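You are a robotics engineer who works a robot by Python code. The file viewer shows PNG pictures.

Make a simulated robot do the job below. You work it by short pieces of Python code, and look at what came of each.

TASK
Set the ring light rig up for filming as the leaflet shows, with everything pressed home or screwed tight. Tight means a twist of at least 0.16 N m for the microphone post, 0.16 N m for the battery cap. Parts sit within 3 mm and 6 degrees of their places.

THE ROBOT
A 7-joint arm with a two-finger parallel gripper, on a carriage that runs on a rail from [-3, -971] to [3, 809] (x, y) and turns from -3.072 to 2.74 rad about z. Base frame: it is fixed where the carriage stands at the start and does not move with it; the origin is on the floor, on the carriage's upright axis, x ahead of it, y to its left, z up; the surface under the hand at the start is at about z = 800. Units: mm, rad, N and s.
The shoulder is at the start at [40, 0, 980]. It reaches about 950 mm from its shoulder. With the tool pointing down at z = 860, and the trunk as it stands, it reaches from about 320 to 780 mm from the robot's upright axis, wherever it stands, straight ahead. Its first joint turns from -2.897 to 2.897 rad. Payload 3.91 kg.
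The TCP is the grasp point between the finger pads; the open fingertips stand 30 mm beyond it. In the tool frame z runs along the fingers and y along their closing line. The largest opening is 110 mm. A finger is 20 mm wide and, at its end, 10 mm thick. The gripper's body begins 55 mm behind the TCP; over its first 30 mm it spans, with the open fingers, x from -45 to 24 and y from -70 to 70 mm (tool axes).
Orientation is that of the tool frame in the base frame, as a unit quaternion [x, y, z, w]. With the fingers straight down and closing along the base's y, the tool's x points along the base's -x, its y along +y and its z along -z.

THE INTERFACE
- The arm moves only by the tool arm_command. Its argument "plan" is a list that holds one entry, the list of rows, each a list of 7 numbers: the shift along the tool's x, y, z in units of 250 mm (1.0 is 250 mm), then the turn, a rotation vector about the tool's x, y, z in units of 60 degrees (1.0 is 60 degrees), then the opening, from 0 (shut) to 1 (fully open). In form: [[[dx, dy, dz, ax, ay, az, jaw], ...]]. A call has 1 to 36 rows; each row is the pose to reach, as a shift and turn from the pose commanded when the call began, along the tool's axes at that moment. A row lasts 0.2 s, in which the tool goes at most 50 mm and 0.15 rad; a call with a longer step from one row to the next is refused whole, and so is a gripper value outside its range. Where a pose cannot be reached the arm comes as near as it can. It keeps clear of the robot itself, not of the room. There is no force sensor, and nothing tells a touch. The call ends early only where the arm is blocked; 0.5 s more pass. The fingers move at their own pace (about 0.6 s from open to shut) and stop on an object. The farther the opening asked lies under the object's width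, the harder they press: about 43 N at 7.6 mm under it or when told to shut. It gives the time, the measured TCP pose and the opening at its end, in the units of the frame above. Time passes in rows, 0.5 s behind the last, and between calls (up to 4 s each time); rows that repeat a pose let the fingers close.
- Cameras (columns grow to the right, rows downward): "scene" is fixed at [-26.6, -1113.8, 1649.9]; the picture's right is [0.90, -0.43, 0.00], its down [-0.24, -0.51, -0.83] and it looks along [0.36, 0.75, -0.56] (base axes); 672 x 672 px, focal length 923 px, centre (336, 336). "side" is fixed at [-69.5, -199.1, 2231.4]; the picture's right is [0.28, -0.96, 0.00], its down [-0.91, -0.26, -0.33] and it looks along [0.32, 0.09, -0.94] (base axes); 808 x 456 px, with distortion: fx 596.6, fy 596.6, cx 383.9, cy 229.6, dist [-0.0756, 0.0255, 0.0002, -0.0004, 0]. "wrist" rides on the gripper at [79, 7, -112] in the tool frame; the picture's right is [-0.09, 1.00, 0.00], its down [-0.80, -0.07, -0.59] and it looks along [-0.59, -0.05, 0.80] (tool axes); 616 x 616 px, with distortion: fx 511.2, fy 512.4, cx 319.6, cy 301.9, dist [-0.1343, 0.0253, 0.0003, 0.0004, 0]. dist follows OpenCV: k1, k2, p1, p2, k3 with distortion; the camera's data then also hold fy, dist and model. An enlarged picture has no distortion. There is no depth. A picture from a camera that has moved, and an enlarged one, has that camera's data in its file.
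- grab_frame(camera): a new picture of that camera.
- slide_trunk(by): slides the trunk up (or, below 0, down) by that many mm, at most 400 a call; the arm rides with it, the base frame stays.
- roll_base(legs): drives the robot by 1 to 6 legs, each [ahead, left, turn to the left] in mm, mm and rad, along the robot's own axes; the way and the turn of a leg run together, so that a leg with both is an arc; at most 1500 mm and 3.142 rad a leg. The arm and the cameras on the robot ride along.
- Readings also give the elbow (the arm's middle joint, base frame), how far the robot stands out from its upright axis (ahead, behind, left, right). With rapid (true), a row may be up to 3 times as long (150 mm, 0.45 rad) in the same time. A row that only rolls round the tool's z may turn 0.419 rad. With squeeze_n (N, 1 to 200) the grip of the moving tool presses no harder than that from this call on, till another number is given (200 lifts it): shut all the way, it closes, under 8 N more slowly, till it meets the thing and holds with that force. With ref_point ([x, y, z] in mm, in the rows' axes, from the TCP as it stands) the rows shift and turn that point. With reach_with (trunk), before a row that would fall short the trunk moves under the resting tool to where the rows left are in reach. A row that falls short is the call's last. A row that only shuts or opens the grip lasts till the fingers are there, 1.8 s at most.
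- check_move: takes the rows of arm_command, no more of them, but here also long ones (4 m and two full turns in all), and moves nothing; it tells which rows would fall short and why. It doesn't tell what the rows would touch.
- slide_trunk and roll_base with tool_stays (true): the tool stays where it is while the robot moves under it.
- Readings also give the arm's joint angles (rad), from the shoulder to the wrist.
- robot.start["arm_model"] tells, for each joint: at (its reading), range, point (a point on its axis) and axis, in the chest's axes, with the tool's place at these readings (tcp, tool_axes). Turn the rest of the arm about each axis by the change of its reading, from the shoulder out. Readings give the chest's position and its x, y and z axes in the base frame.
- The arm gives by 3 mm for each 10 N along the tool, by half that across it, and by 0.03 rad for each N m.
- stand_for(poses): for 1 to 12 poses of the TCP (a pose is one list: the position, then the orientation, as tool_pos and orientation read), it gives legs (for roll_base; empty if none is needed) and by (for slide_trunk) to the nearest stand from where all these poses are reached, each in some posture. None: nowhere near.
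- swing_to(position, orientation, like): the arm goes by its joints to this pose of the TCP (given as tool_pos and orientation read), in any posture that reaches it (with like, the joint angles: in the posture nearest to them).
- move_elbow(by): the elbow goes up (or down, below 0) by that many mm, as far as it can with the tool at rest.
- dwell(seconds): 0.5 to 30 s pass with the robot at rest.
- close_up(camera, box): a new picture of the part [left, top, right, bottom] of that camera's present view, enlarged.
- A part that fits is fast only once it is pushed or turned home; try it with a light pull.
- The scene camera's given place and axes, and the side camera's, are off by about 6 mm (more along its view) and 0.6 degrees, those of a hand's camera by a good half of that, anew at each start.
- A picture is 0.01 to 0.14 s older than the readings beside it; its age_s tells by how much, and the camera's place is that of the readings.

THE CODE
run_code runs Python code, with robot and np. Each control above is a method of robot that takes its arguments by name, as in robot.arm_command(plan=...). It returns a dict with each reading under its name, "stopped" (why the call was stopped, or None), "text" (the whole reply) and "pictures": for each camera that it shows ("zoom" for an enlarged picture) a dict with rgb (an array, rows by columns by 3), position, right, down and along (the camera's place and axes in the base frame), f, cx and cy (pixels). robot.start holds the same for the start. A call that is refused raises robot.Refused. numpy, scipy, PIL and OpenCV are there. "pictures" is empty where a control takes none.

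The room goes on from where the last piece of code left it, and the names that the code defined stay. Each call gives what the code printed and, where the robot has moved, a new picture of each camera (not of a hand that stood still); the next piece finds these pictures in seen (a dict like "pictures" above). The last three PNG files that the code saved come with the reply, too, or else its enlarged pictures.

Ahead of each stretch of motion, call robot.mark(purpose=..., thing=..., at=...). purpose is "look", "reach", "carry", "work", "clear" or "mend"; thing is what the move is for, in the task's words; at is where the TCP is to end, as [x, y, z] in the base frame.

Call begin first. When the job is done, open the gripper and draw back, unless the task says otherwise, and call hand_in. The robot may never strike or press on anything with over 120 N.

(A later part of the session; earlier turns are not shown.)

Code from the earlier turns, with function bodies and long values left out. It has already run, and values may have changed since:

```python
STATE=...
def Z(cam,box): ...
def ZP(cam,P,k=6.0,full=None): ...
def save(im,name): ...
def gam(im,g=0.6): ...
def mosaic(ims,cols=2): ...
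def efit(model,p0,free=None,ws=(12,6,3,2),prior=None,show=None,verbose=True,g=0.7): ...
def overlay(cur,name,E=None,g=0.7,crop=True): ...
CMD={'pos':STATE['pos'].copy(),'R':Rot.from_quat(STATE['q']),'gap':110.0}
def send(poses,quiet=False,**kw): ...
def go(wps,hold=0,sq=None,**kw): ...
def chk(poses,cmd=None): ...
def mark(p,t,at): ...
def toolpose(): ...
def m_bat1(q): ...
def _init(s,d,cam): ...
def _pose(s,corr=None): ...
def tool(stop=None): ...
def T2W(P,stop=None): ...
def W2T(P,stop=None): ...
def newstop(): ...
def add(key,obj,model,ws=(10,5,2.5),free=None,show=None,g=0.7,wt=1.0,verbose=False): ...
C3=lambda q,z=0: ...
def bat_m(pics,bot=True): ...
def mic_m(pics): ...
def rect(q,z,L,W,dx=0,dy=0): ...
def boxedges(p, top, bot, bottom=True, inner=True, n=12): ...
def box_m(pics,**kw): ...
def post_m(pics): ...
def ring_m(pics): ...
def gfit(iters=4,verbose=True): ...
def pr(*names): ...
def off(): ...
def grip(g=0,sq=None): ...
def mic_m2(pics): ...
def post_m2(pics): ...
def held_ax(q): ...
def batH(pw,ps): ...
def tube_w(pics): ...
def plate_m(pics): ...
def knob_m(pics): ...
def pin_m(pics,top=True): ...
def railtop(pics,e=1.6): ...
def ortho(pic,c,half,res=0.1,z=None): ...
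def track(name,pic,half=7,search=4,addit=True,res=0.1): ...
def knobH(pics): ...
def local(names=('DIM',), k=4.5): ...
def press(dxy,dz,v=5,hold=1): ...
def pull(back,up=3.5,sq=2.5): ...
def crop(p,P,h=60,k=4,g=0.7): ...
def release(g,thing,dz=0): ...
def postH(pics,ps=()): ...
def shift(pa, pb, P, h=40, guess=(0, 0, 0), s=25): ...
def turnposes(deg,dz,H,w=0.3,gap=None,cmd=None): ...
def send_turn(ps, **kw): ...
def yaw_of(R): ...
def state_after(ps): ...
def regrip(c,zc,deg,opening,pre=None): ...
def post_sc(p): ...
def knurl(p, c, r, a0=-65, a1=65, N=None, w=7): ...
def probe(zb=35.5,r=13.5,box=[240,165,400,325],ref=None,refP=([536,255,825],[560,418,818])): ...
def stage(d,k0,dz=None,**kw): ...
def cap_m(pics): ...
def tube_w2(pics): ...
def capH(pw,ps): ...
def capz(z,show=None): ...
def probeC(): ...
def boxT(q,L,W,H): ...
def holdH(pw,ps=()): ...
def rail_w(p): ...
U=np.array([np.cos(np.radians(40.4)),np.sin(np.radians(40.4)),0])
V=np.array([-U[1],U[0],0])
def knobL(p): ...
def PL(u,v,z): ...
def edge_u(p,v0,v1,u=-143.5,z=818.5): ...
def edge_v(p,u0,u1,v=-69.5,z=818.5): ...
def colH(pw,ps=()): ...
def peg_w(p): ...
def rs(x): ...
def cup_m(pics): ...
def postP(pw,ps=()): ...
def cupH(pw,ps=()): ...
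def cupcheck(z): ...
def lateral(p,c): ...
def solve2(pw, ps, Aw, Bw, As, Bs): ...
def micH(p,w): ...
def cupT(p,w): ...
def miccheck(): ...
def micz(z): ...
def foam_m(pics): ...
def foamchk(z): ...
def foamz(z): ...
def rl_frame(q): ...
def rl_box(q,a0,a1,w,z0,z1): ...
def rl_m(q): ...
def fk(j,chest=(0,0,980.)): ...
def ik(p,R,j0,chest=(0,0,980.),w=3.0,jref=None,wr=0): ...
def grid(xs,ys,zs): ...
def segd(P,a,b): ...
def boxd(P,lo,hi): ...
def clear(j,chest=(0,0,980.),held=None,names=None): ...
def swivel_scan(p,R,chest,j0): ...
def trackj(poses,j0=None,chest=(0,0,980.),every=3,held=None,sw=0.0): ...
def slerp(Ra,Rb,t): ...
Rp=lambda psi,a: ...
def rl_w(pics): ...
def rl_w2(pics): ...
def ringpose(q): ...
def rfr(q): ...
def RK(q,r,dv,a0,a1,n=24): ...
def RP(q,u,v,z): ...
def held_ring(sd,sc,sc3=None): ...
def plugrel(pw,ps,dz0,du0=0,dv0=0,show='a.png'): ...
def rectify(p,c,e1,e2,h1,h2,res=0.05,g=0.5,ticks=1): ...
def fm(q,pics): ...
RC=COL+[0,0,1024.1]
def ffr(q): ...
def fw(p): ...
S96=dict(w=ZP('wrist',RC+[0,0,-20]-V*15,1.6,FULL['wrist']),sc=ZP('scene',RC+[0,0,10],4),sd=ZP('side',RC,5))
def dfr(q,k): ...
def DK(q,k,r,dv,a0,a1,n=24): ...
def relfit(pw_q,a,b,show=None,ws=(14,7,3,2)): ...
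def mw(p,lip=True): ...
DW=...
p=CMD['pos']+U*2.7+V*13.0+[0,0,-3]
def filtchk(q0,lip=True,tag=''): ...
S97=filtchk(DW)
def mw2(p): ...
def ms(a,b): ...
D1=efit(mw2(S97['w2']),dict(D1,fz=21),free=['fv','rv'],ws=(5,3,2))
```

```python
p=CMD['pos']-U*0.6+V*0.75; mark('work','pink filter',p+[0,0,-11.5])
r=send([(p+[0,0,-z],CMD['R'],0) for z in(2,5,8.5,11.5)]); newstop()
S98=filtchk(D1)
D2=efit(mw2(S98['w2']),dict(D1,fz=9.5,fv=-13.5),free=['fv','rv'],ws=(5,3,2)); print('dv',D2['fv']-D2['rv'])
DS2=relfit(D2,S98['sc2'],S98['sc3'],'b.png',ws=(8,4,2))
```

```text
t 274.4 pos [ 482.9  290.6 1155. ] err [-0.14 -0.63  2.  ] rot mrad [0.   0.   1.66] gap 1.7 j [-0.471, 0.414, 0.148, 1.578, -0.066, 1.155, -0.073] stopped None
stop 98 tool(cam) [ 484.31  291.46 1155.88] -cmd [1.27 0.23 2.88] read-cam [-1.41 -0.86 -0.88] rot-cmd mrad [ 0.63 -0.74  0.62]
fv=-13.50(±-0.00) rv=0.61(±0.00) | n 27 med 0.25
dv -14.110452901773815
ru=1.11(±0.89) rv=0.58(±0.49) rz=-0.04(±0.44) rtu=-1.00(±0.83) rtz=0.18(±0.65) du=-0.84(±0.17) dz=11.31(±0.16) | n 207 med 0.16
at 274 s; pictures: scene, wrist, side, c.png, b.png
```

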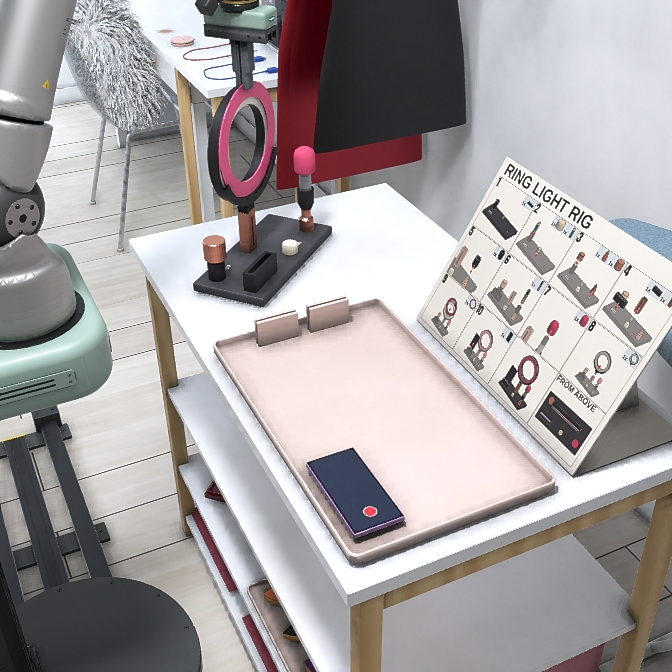

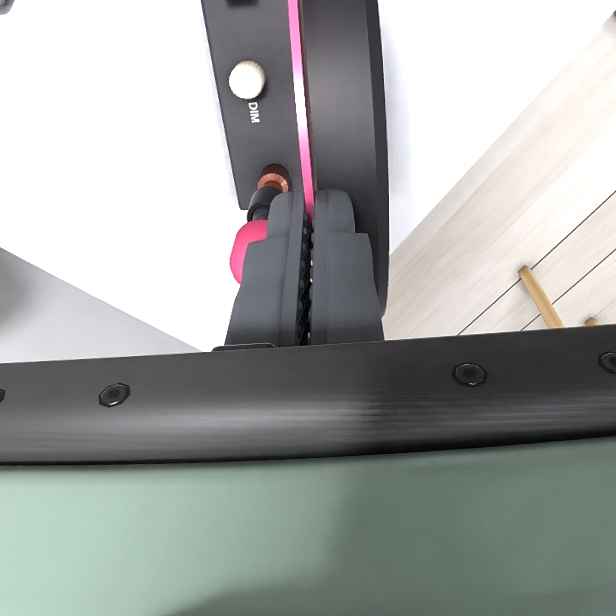

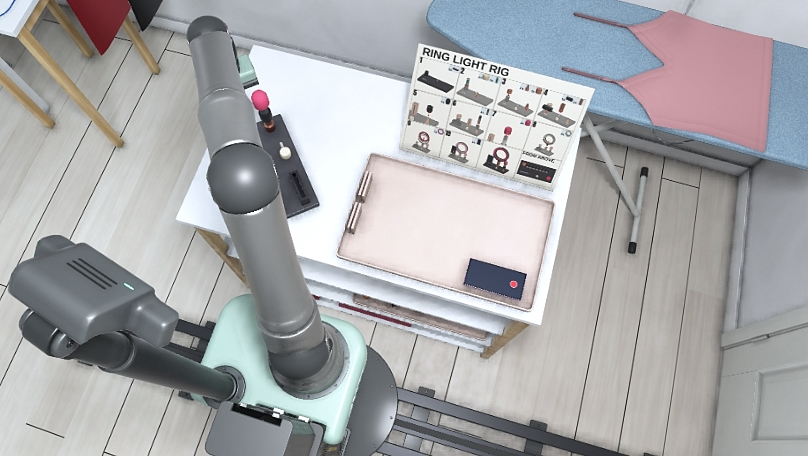

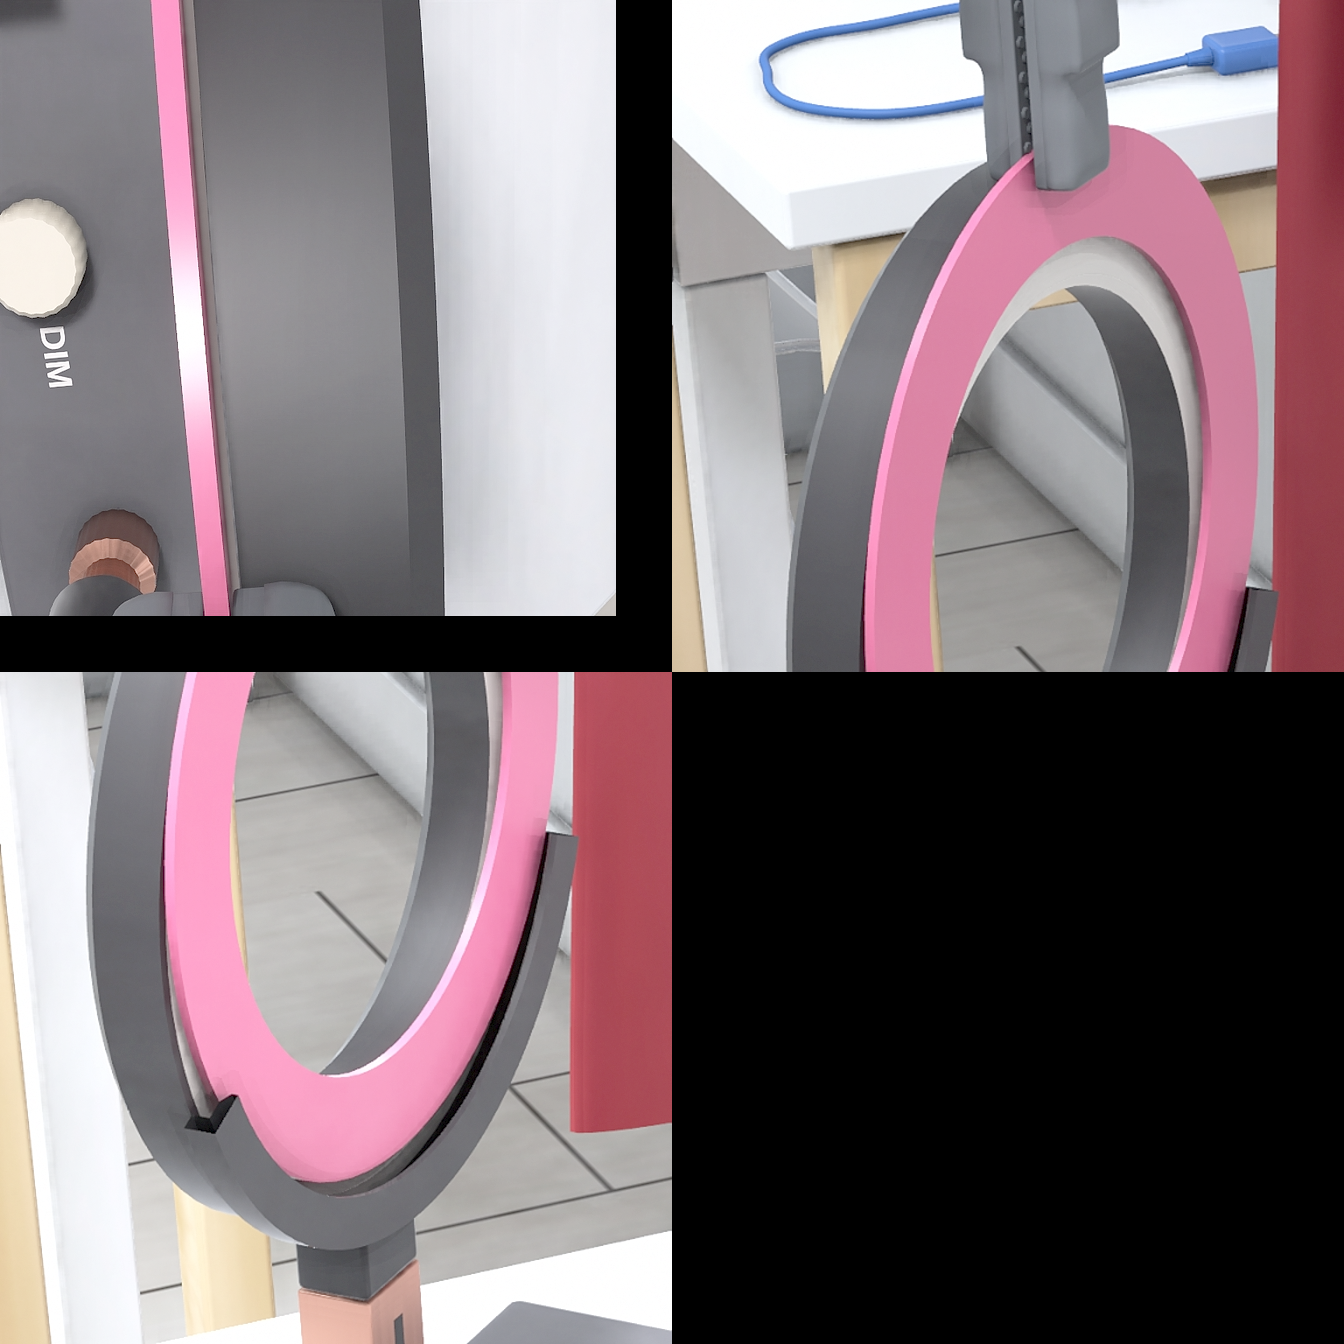

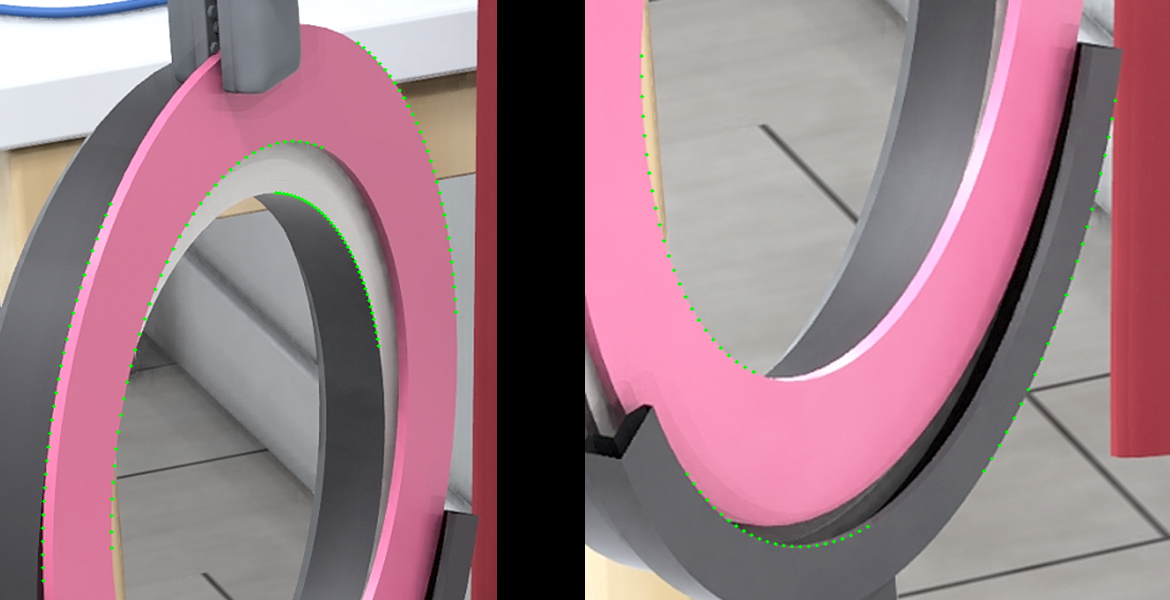

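```python
mark('work','pink filter',CMD['pos'])
r=send([(CMD['pos'],CMD['R'],10)]); newstop()
S99=filtchk(D2)
```

```text
t 275.2 pos [ 482.7  290.7 1154.5] err [-0.34 -0.53  1.5 ] rot mrad [-1.88 -0.69  1.66] gap 10.5 j [-0.471, 0.414, 0.148, 1.578, -0.065, 1.154, -0.073] stopped None
stop 99 tool(cam) [ 484.12  291.52 1155.35] -cmd [1.08 0.29 2.35] read-cam [-1.42 -0.82 -0.85] rot-cmd mrad [ 1.06 -0.02  0.85]
at 275 s; pictures: scene, wrist, side, c.png
```

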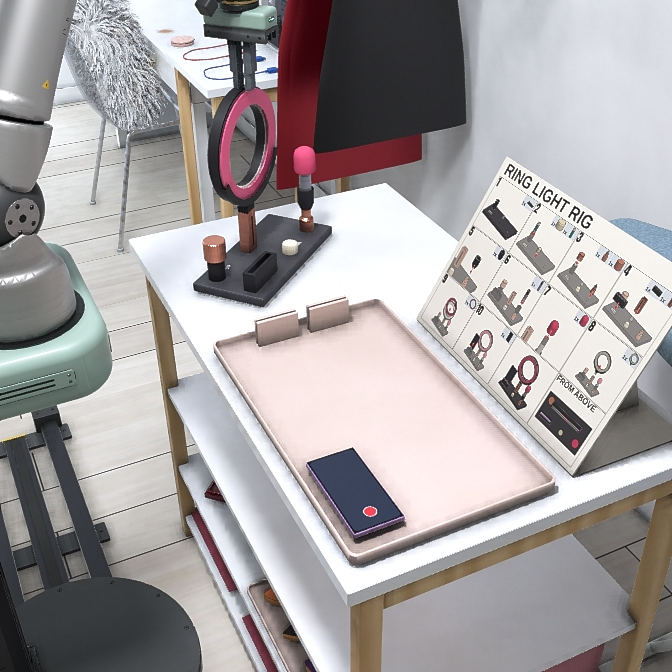

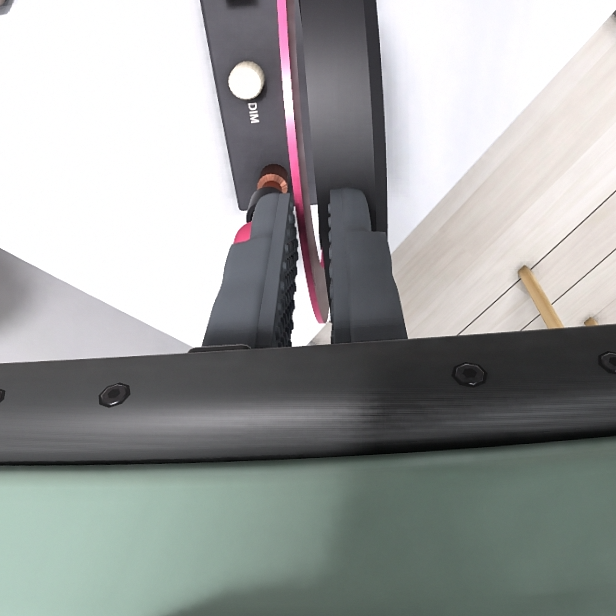

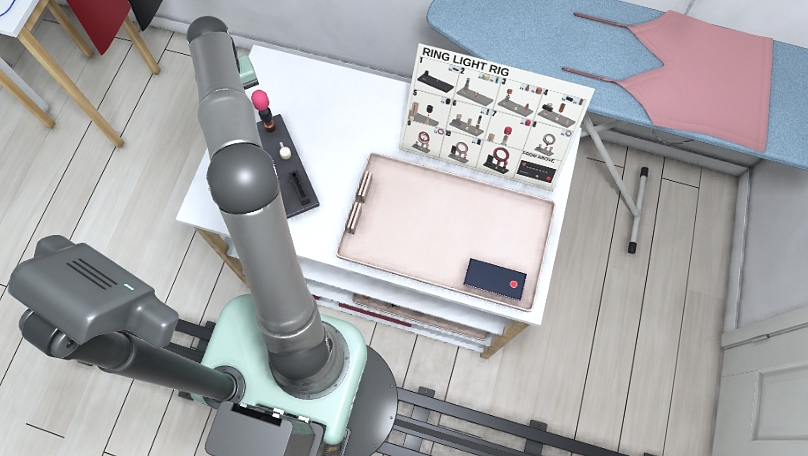

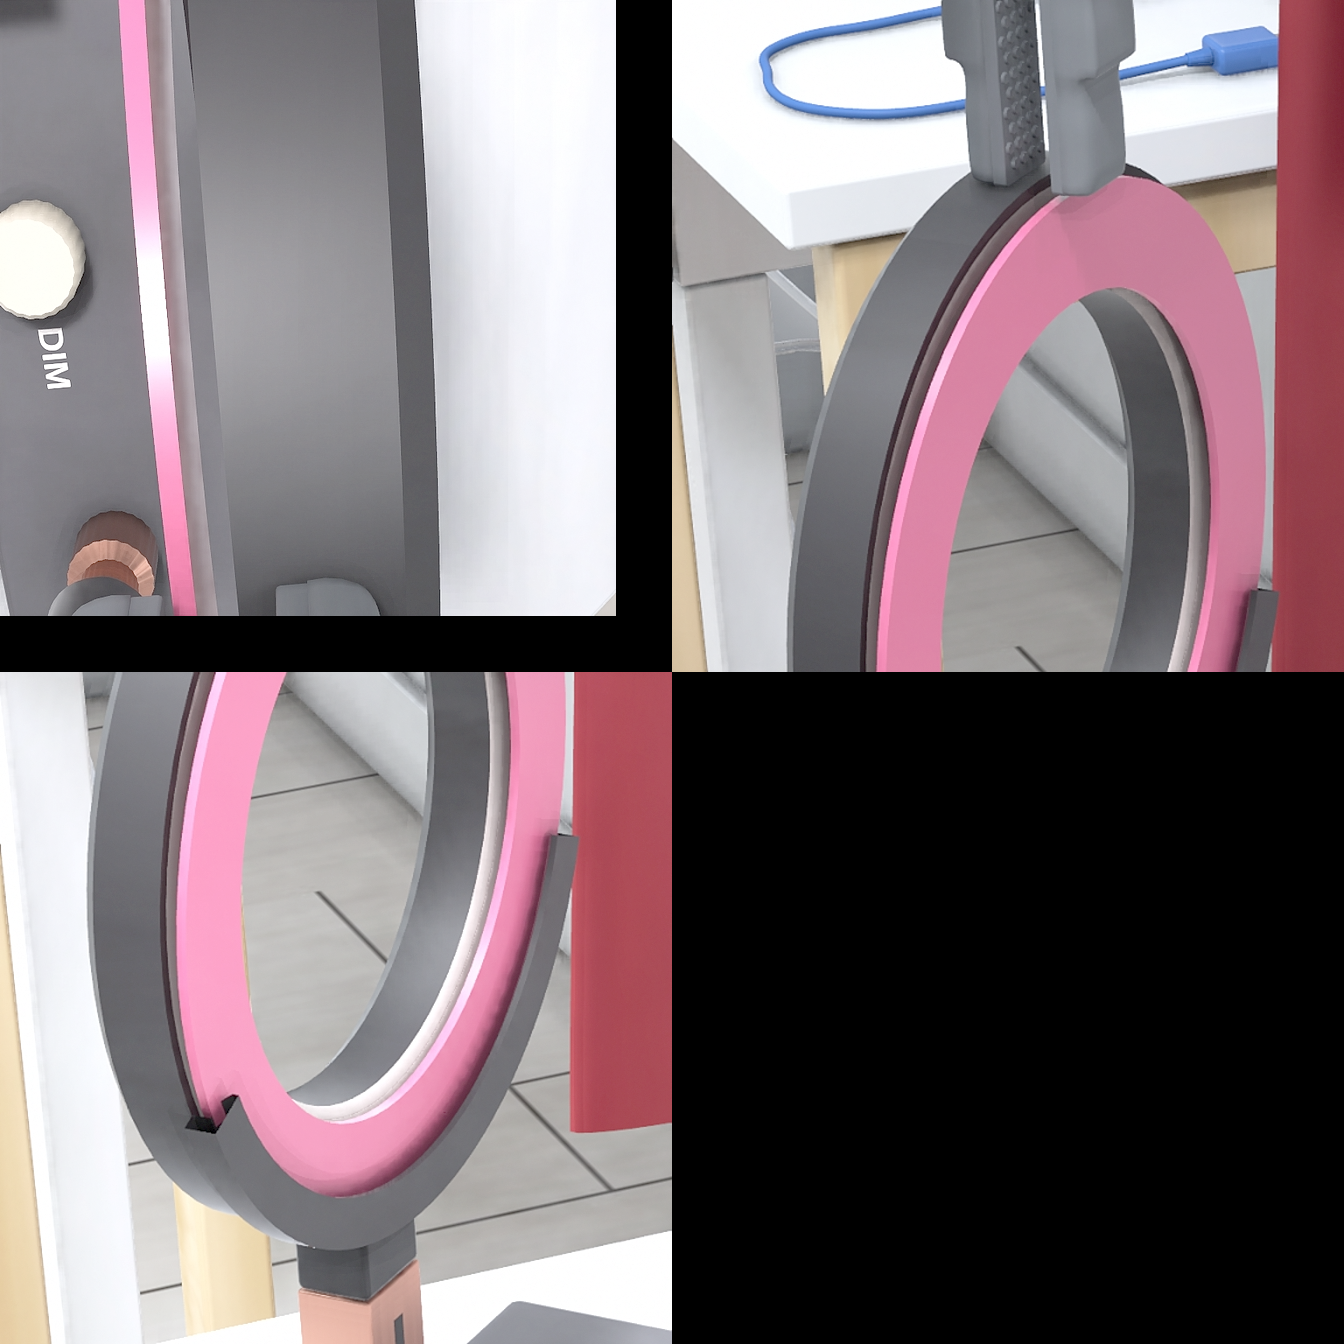

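```python
S99['w3']=Z('wrist',[190,110,430,350])
def mall(S,wrist=True):
    w,a,b=S['w2'],S['sc2'],S['sc3']
    def m(q):
        qw=dict(q); qw['fv']=q['fv']+q['wv']; qw['rv']=q['rv']+q['wv']; qw['ftz']=q['ftz']+q['wt']; qw['rtz']=q['rtz']+q['wt']
        o=[(w,DK(qw,'f',97.9,-1.25,100,145)),(w,DK(qw,'f',97.9,1.25,100,145)),(w,DK(qw,'r',96,10.9,100,140)),(w,DK(qw,'r',100,7,100,140))] if wrist else []
        return o+[(a,DK(q,'f',97.9,1.25,115,175,30)),(a,DK(q,'f',97.9,-1.25,5,45,30)),(a,DK(q,'f',71.8,-1.25,70,175,40)),(b,DK(q,'f',71.8,-1.25,170,245,30)),(b,DK(q,'f',97.9,1.25,165,195,16)),
      (a,DK(q,'r',69.8,-9,-5,45,30)),(b,DK(q,'r',69.8,-9,-80,-10,30)),(b,DK(q,'r',91,-19.5,215,262,24)),(b,DK(q,'r',104,-19.5,288,332,24))]
    return m
D3=efit(mall(S99),dict(ru=0,rv=0,rz=0.4,rtu=0,rtz=0,fu=0,fv=-15,fz=0,ftu=20,ftz=0,wv=0.5,wt=0),ws=(12,6,3,2),prior=dict(ru=(0,0.2),wt=(0,2)),show='a.png')
print('rel',{k:round(D3['f'+k]-D3['r'+k],2) for k in('u','v','z','tu','tz')})
save(gam(S99['w3'].rgb),'b.png')
```

```text
ru=-0.02(±0.28) rv=-0.34(±0.17) rz=0.43(±0.17) rtu=1.35(±1.14) rtz=1.55(±1.37) fu=-0.43(±0.40) fv=-15.66(±0.25) fz=-0.84(±0.18) ftu=18.34(±1.14) ftz=0.49(±0.49) wv=0.51(±0.24) wt=-2.34(±1.64) | n 306 med 0.03
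rel {'u': np.float64(-0.41), 'v': np.float64(-15.32), 'z': np.float64(-1.27), 'tu': np.float64(17.0), 'tz': np.float64(-1.05)}
at 275 s; pictures: a.png, b.png
```

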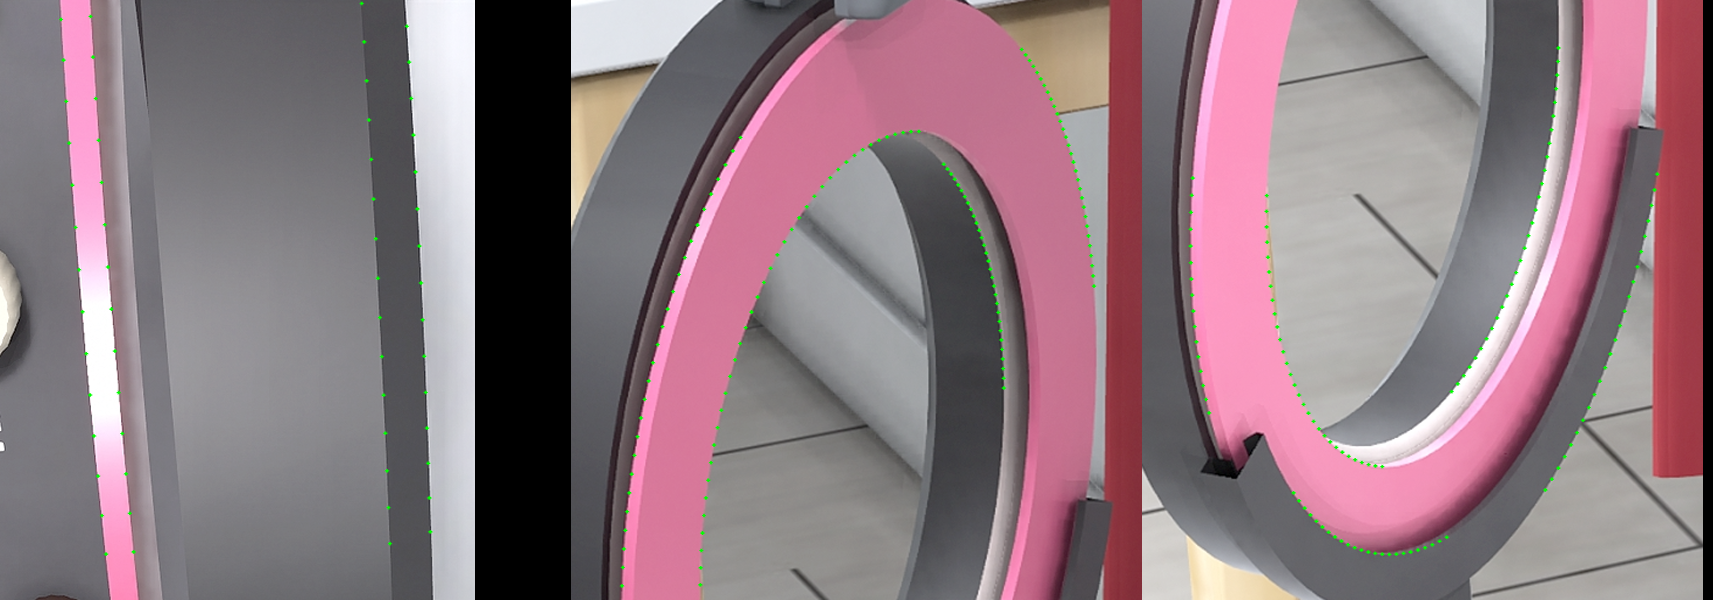

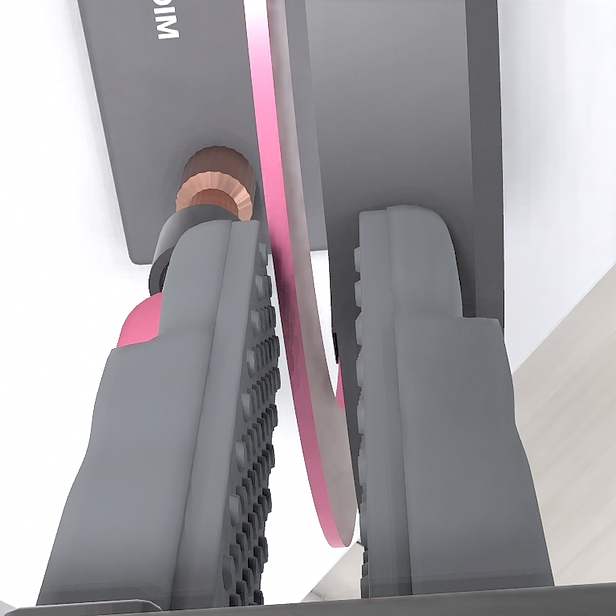

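```python
b=CMD['pos'].copy(); R=CMD['R']
tv=lambda P:(np.asarray(P)-RC)@V
print('tool v rel ring (wrist)',tv(tool()[0])-(D3['rv']+D3['wv']),'u',(tool()[0]-RC)@U)
dv0=tv(tool()[0])-(D3['rv']+D3['wv'])
sh=V*(1.8-dv0)-U*0.5
mark('work','pink filter',b+sh+[0,0,-7])
r=send([(b+sh*0.15+[0,0,3],R,24),(b+sh*0.6+[0,0,3.5],R,34),(b+sh+[0,0,2.5],R,34),(b+sh+[0,0,-1.5],R,34),(b+sh+[0,0,-4.5],R,34),(b+sh+[0,0,-6.3],R,34)]); newstop()
S100=filtchk(D3); S100['w3']=Z('wrist',[200,110,440,350])
save(mosaic([gam(S100['w3'].rgb),gam(ZP('scene',RC+[0,0,100],16).rgb)]),'b.png')
D4=efit(mall(S100),D3,ws=(12,6,3,2),prior=dict(ru=(0,0.2),wt=(0,2)),show='a.png')
print('rel',{k:round(D4['f'+k]-D4['r'+k],2) for k in('u','v','z','tu','tz')}); print('tip z',T2W([0,0,30])[2],'front pad v',tv(T2W([0,-STATE['gap']/2,30]))-(D4['rv']+D4['wv']))
```

```text
tool v rel ring (wrist) -12.900582997429652 u 3.110113290783218
t 276.9 pos [ 473.1  301.1 1148. ] err [-0.03 -1.    1.3 ] rot mrad [ 0.69 -1.88  1.66] gap 33.5 j [-0.492, 0.414, 0.154, 1.599, -0.068, 1.134, -0.044] stopped None
stop 100 tool(cam) [ 473.8   300.81 1147.78] -cmd [ 0.67 -1.29  1.08] read-cam [-0.7   0.29  0.22] rot-cmd mrad [0.02 0.34 2.43]
ru=0.08(±0.34) rv=-0.07(±0.20) rz=0.40(±0.20) rtu=-0.10(±1.15) rtz=0.74(±1.30) fu=-3.46(±0.41) fv=-15.44(±0.25) fz=0.68(±0.18) ftu=0.65(±1.31) ftz=1.94(±0.52) wv=0.35(±0.27) wt=-0.52(±1.74) | n 298 med 0.2
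rel {'u': np.float64(-3.54), 'v': np.float64(-15.37), 'z': np.float64(0.28), 'tu': np.float64(0.75), 'tz': np.float64(1.21)}
tip z 1117.780157810914 front pad v -15.99201175967344
at 277 s; pictures: scene, wrist, side, c.png, b.png, a.png
```

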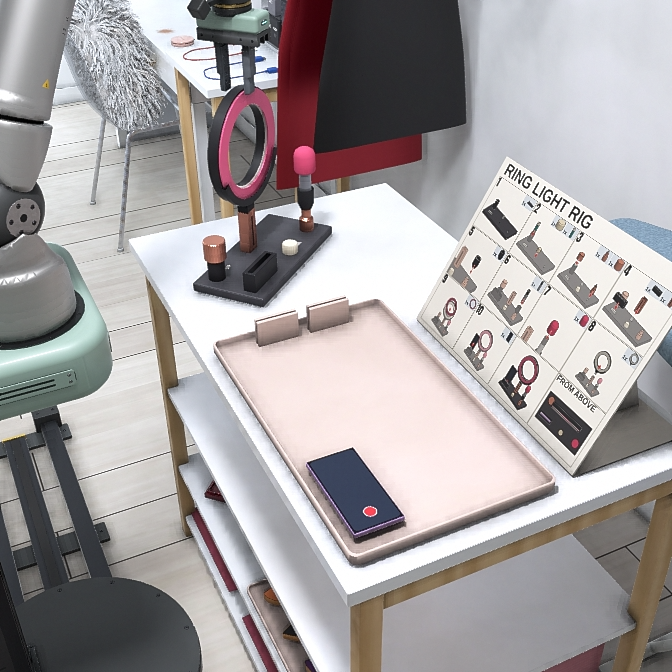

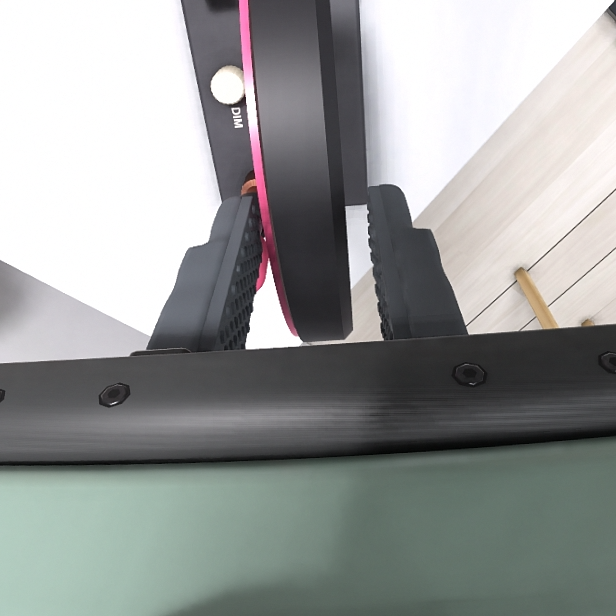

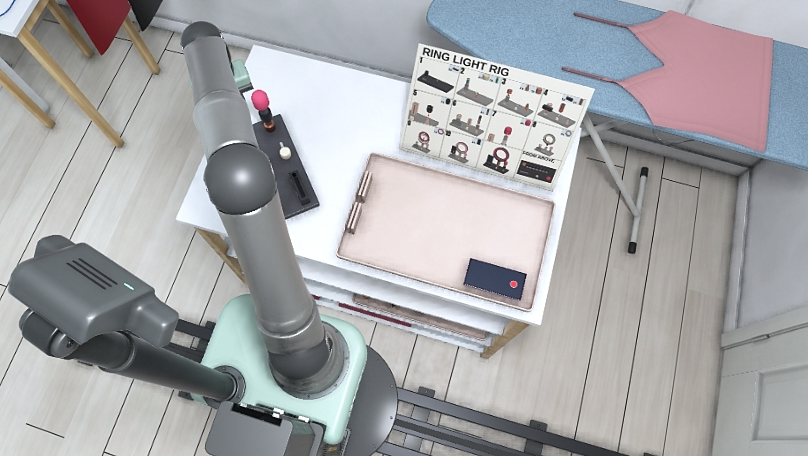

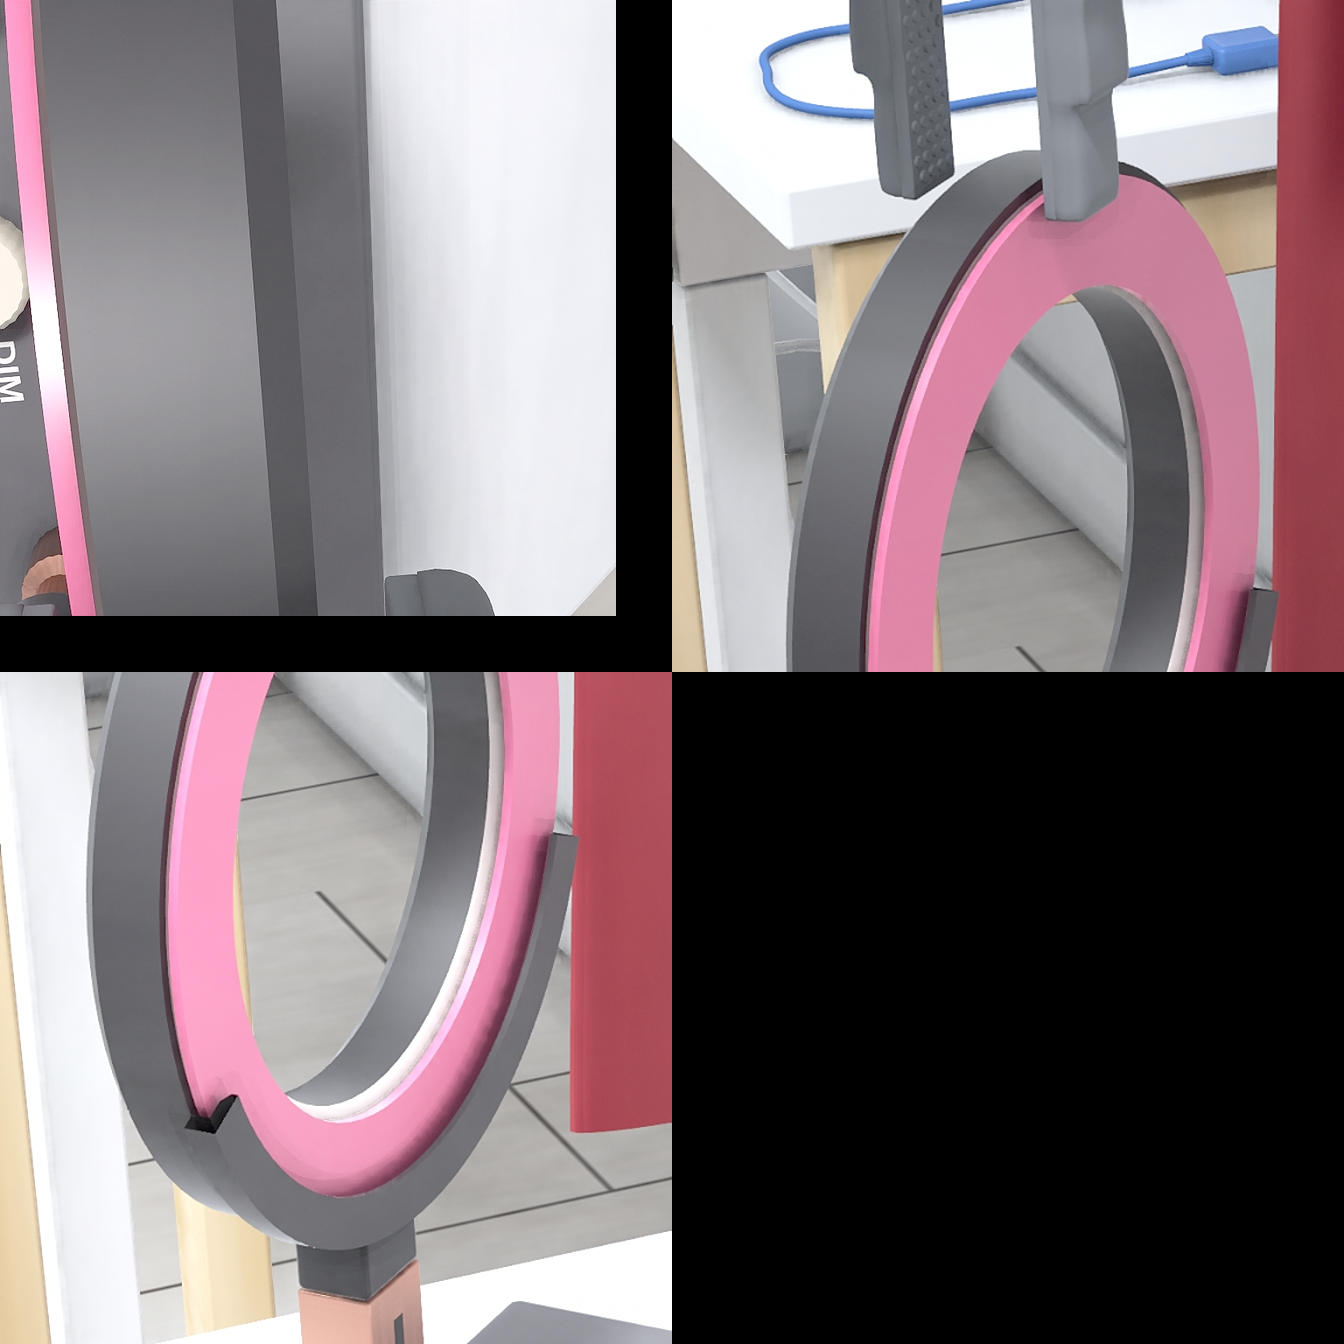

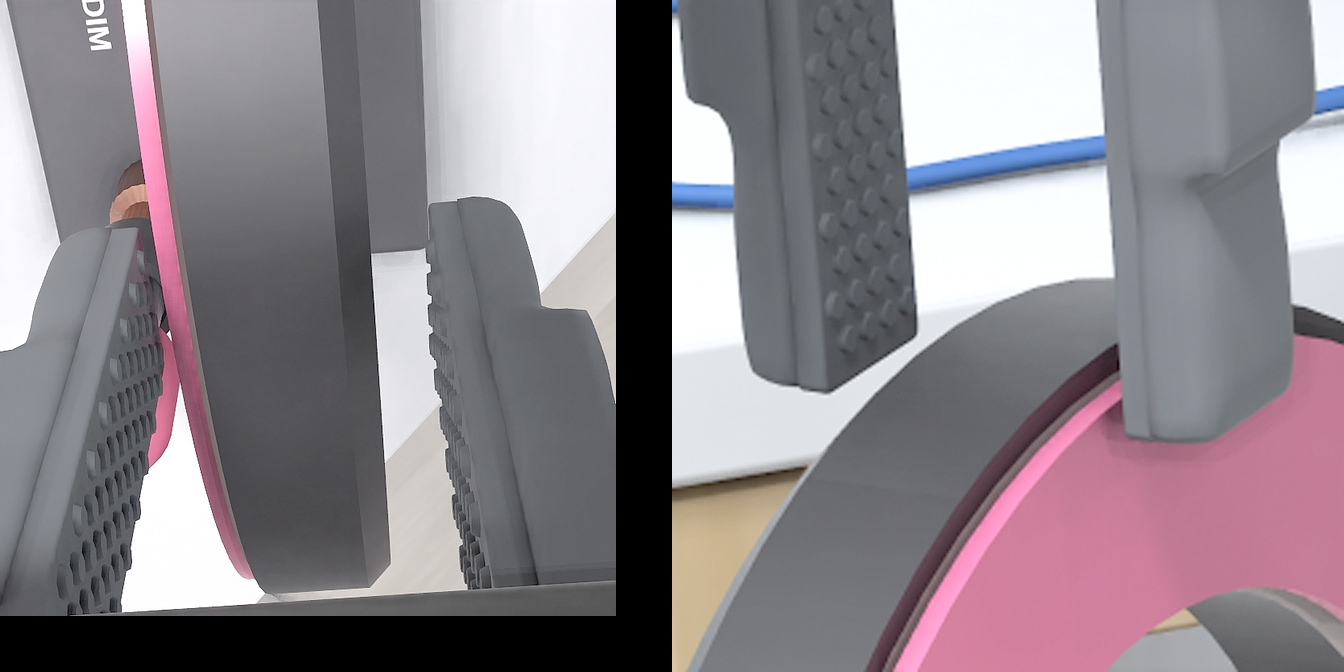

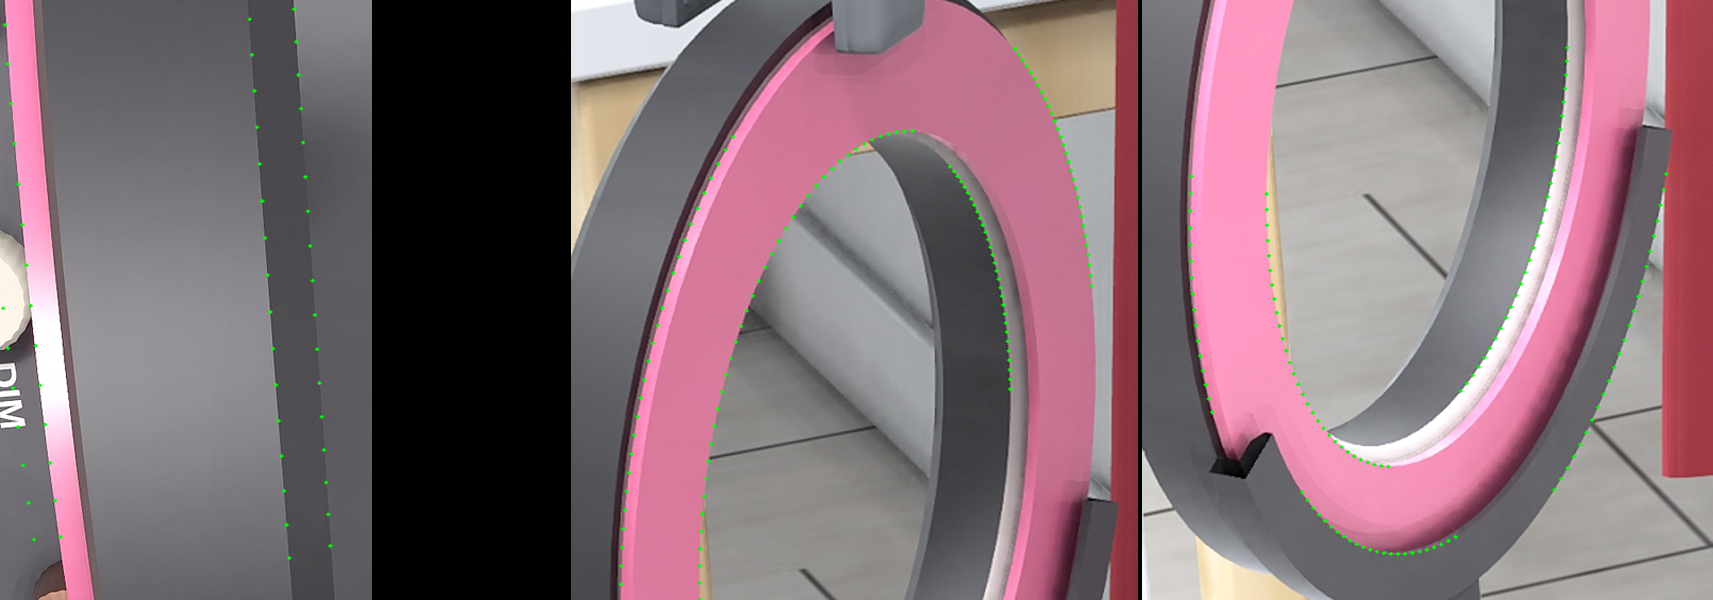

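```python
D4=efit(mall(S100),dict(D3,fv=-13.1,ftu=1,fu=-0.3,rv=-0.07,wv=0.35,wt=0,rtu=0,rtz=0.7),ws=(6,3,2),prior=dict(ru=(0,0.2),wt=(0,2)),show='a.png')
print('rel',{k:round(float(D4['f'+k]-D4['r'+k]),2) for k in('u','v','z','tu','tz')}); print('tip z',T2W([0,0,30])[2],'front pad v',tv(T2W([0,-STATE['gap']/2,30]))-(D4['rv']+D4['wv']))
```

```text
ru=-0.11(±0.39) rv=-0.24(±0.22) rz=0.46(±0.23) rtu=0.66(±1.09) rtz=1.56(±1.18) fu=-0.46(±0.39) fv=-13.72(±0.24) fz=-0.71(±0.18) ftu=0.39(±1.22) ftz=0.50(±0.51) wv=0.64(±0.25) wt=0.06(±1.29) | n 313 med 0.06
rel {'u': -0.35, 'v': -13.49, 'z': -1.17, 'tu': -0.28, 'tz': -1.05}
tip z 1117.780157810914 front pad v -16.1165820393828
at 277 s; pictures: a.png
```

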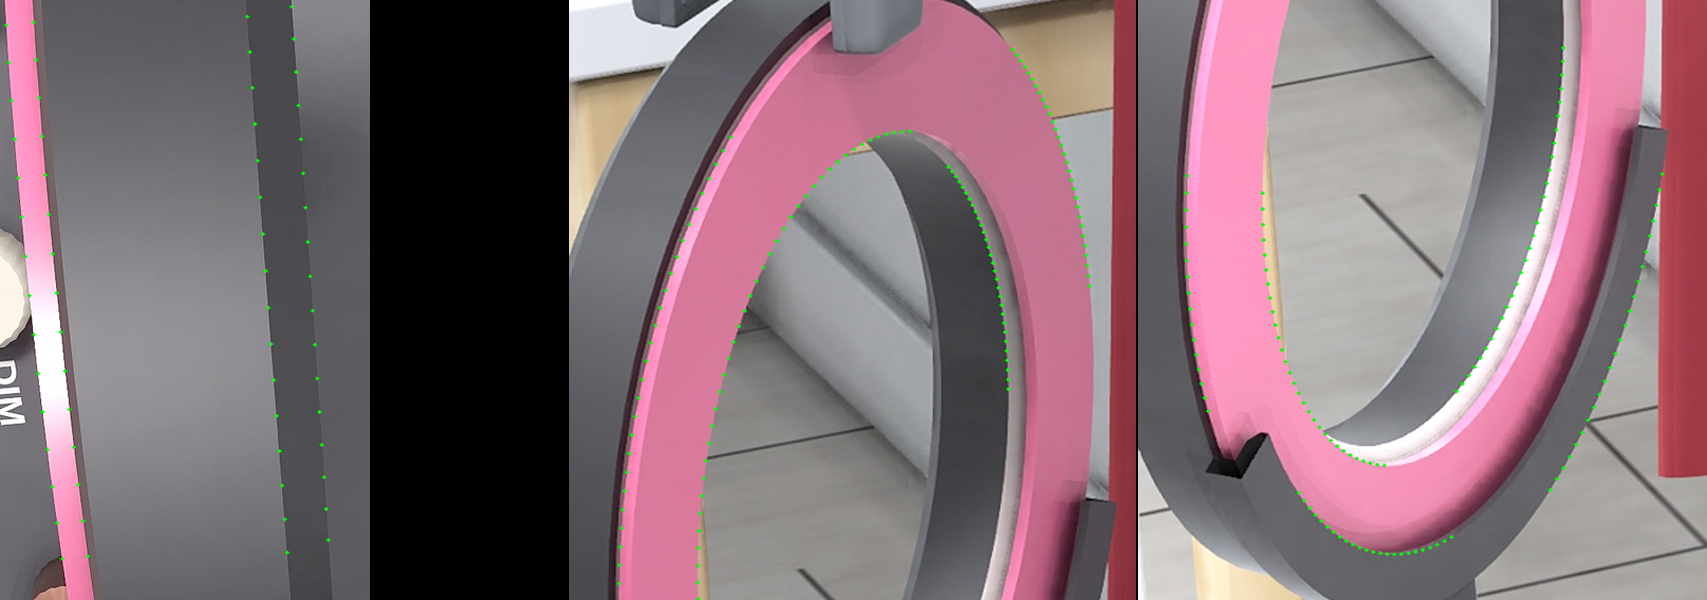

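```python
b=CMD['pos'].copy(); sh=V*4.1
mark('work','pink filter',b+sh+[0,0,-1.5])
r=send([(b+[0,0,4],R,34),(b+sh*0.3+[0,0,7.5],R,34),(b+sh+[0,0,7.5],R,34),(b+sh+[0,0,5],R,34),(b+sh+[0,0,2.5],R,34),(b+sh+[0,0,0.5],R,34)]); newstop()
S101=filtchk(D4); S101['w3']=Z('wrist',[200,110,440,350]); S101['tip']=ZP('scene',RC+[0,0,100],16)
save(mosaic([gam(S101['w3'].rgb),gam(S101['tip'].rgb)]),'b.png')
D5=efit(mall(S101),D4,ws=(6,3,2),prior=dict(ru=(0,0.2),wt=(0,2)))
print('rel',{k:round(float(D5['f'+k]-D5['r'+k]),2) for k in('u','v','z','tu','tz')}); print('tip z',T2W([0,0,30])[2],'front pad v',tv(T2W([0,-STATE['gap']/2,30]))-(D5['rv']+D5['wv']))
```

```text
t 278.2 pos [ 471.1  303.8 1151.4] err [ 0.63 -1.43  4.2 ] rot mrad [-0.5  -4.45  1.66] gap 33.5 j [-0.499, 0.408, 0.155, 1.597, -0.072, 1.14, -0.033] stopped None
stop 101 tool(cam) [ 471.34  303.15 1150.53] -cmd [ 0.87 -2.07  3.33] read-cam [-0.24  0.65  0.87] rot-cmd mrad [ 0.81 -1.47  1.7 ]
ru=-0.02(±0.28) rv=-0.29(±0.17) rz=0.41(±0.17) rtu=1.38(±1.08) rtz=1.15(±1.19) fu=0.03(±0.36) fv=-13.59(±0.23) fz=-0.91(±0.16) ftu=1.07(±1.24) ftz=0.48(±0.51) wv=0.10(±0.23) wt=-1.61(±1.87) | n 281 med 0.06
rel {'u': 0.06, 'v': -13.31, 'z': -1.33, 'tu': -0.3, 'tz': -0.68}
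tip z 1120.5340754356935 front pad v -12.163271642665562
at 278 s; pictures: scene, wrist, side, c.png, b.png
```

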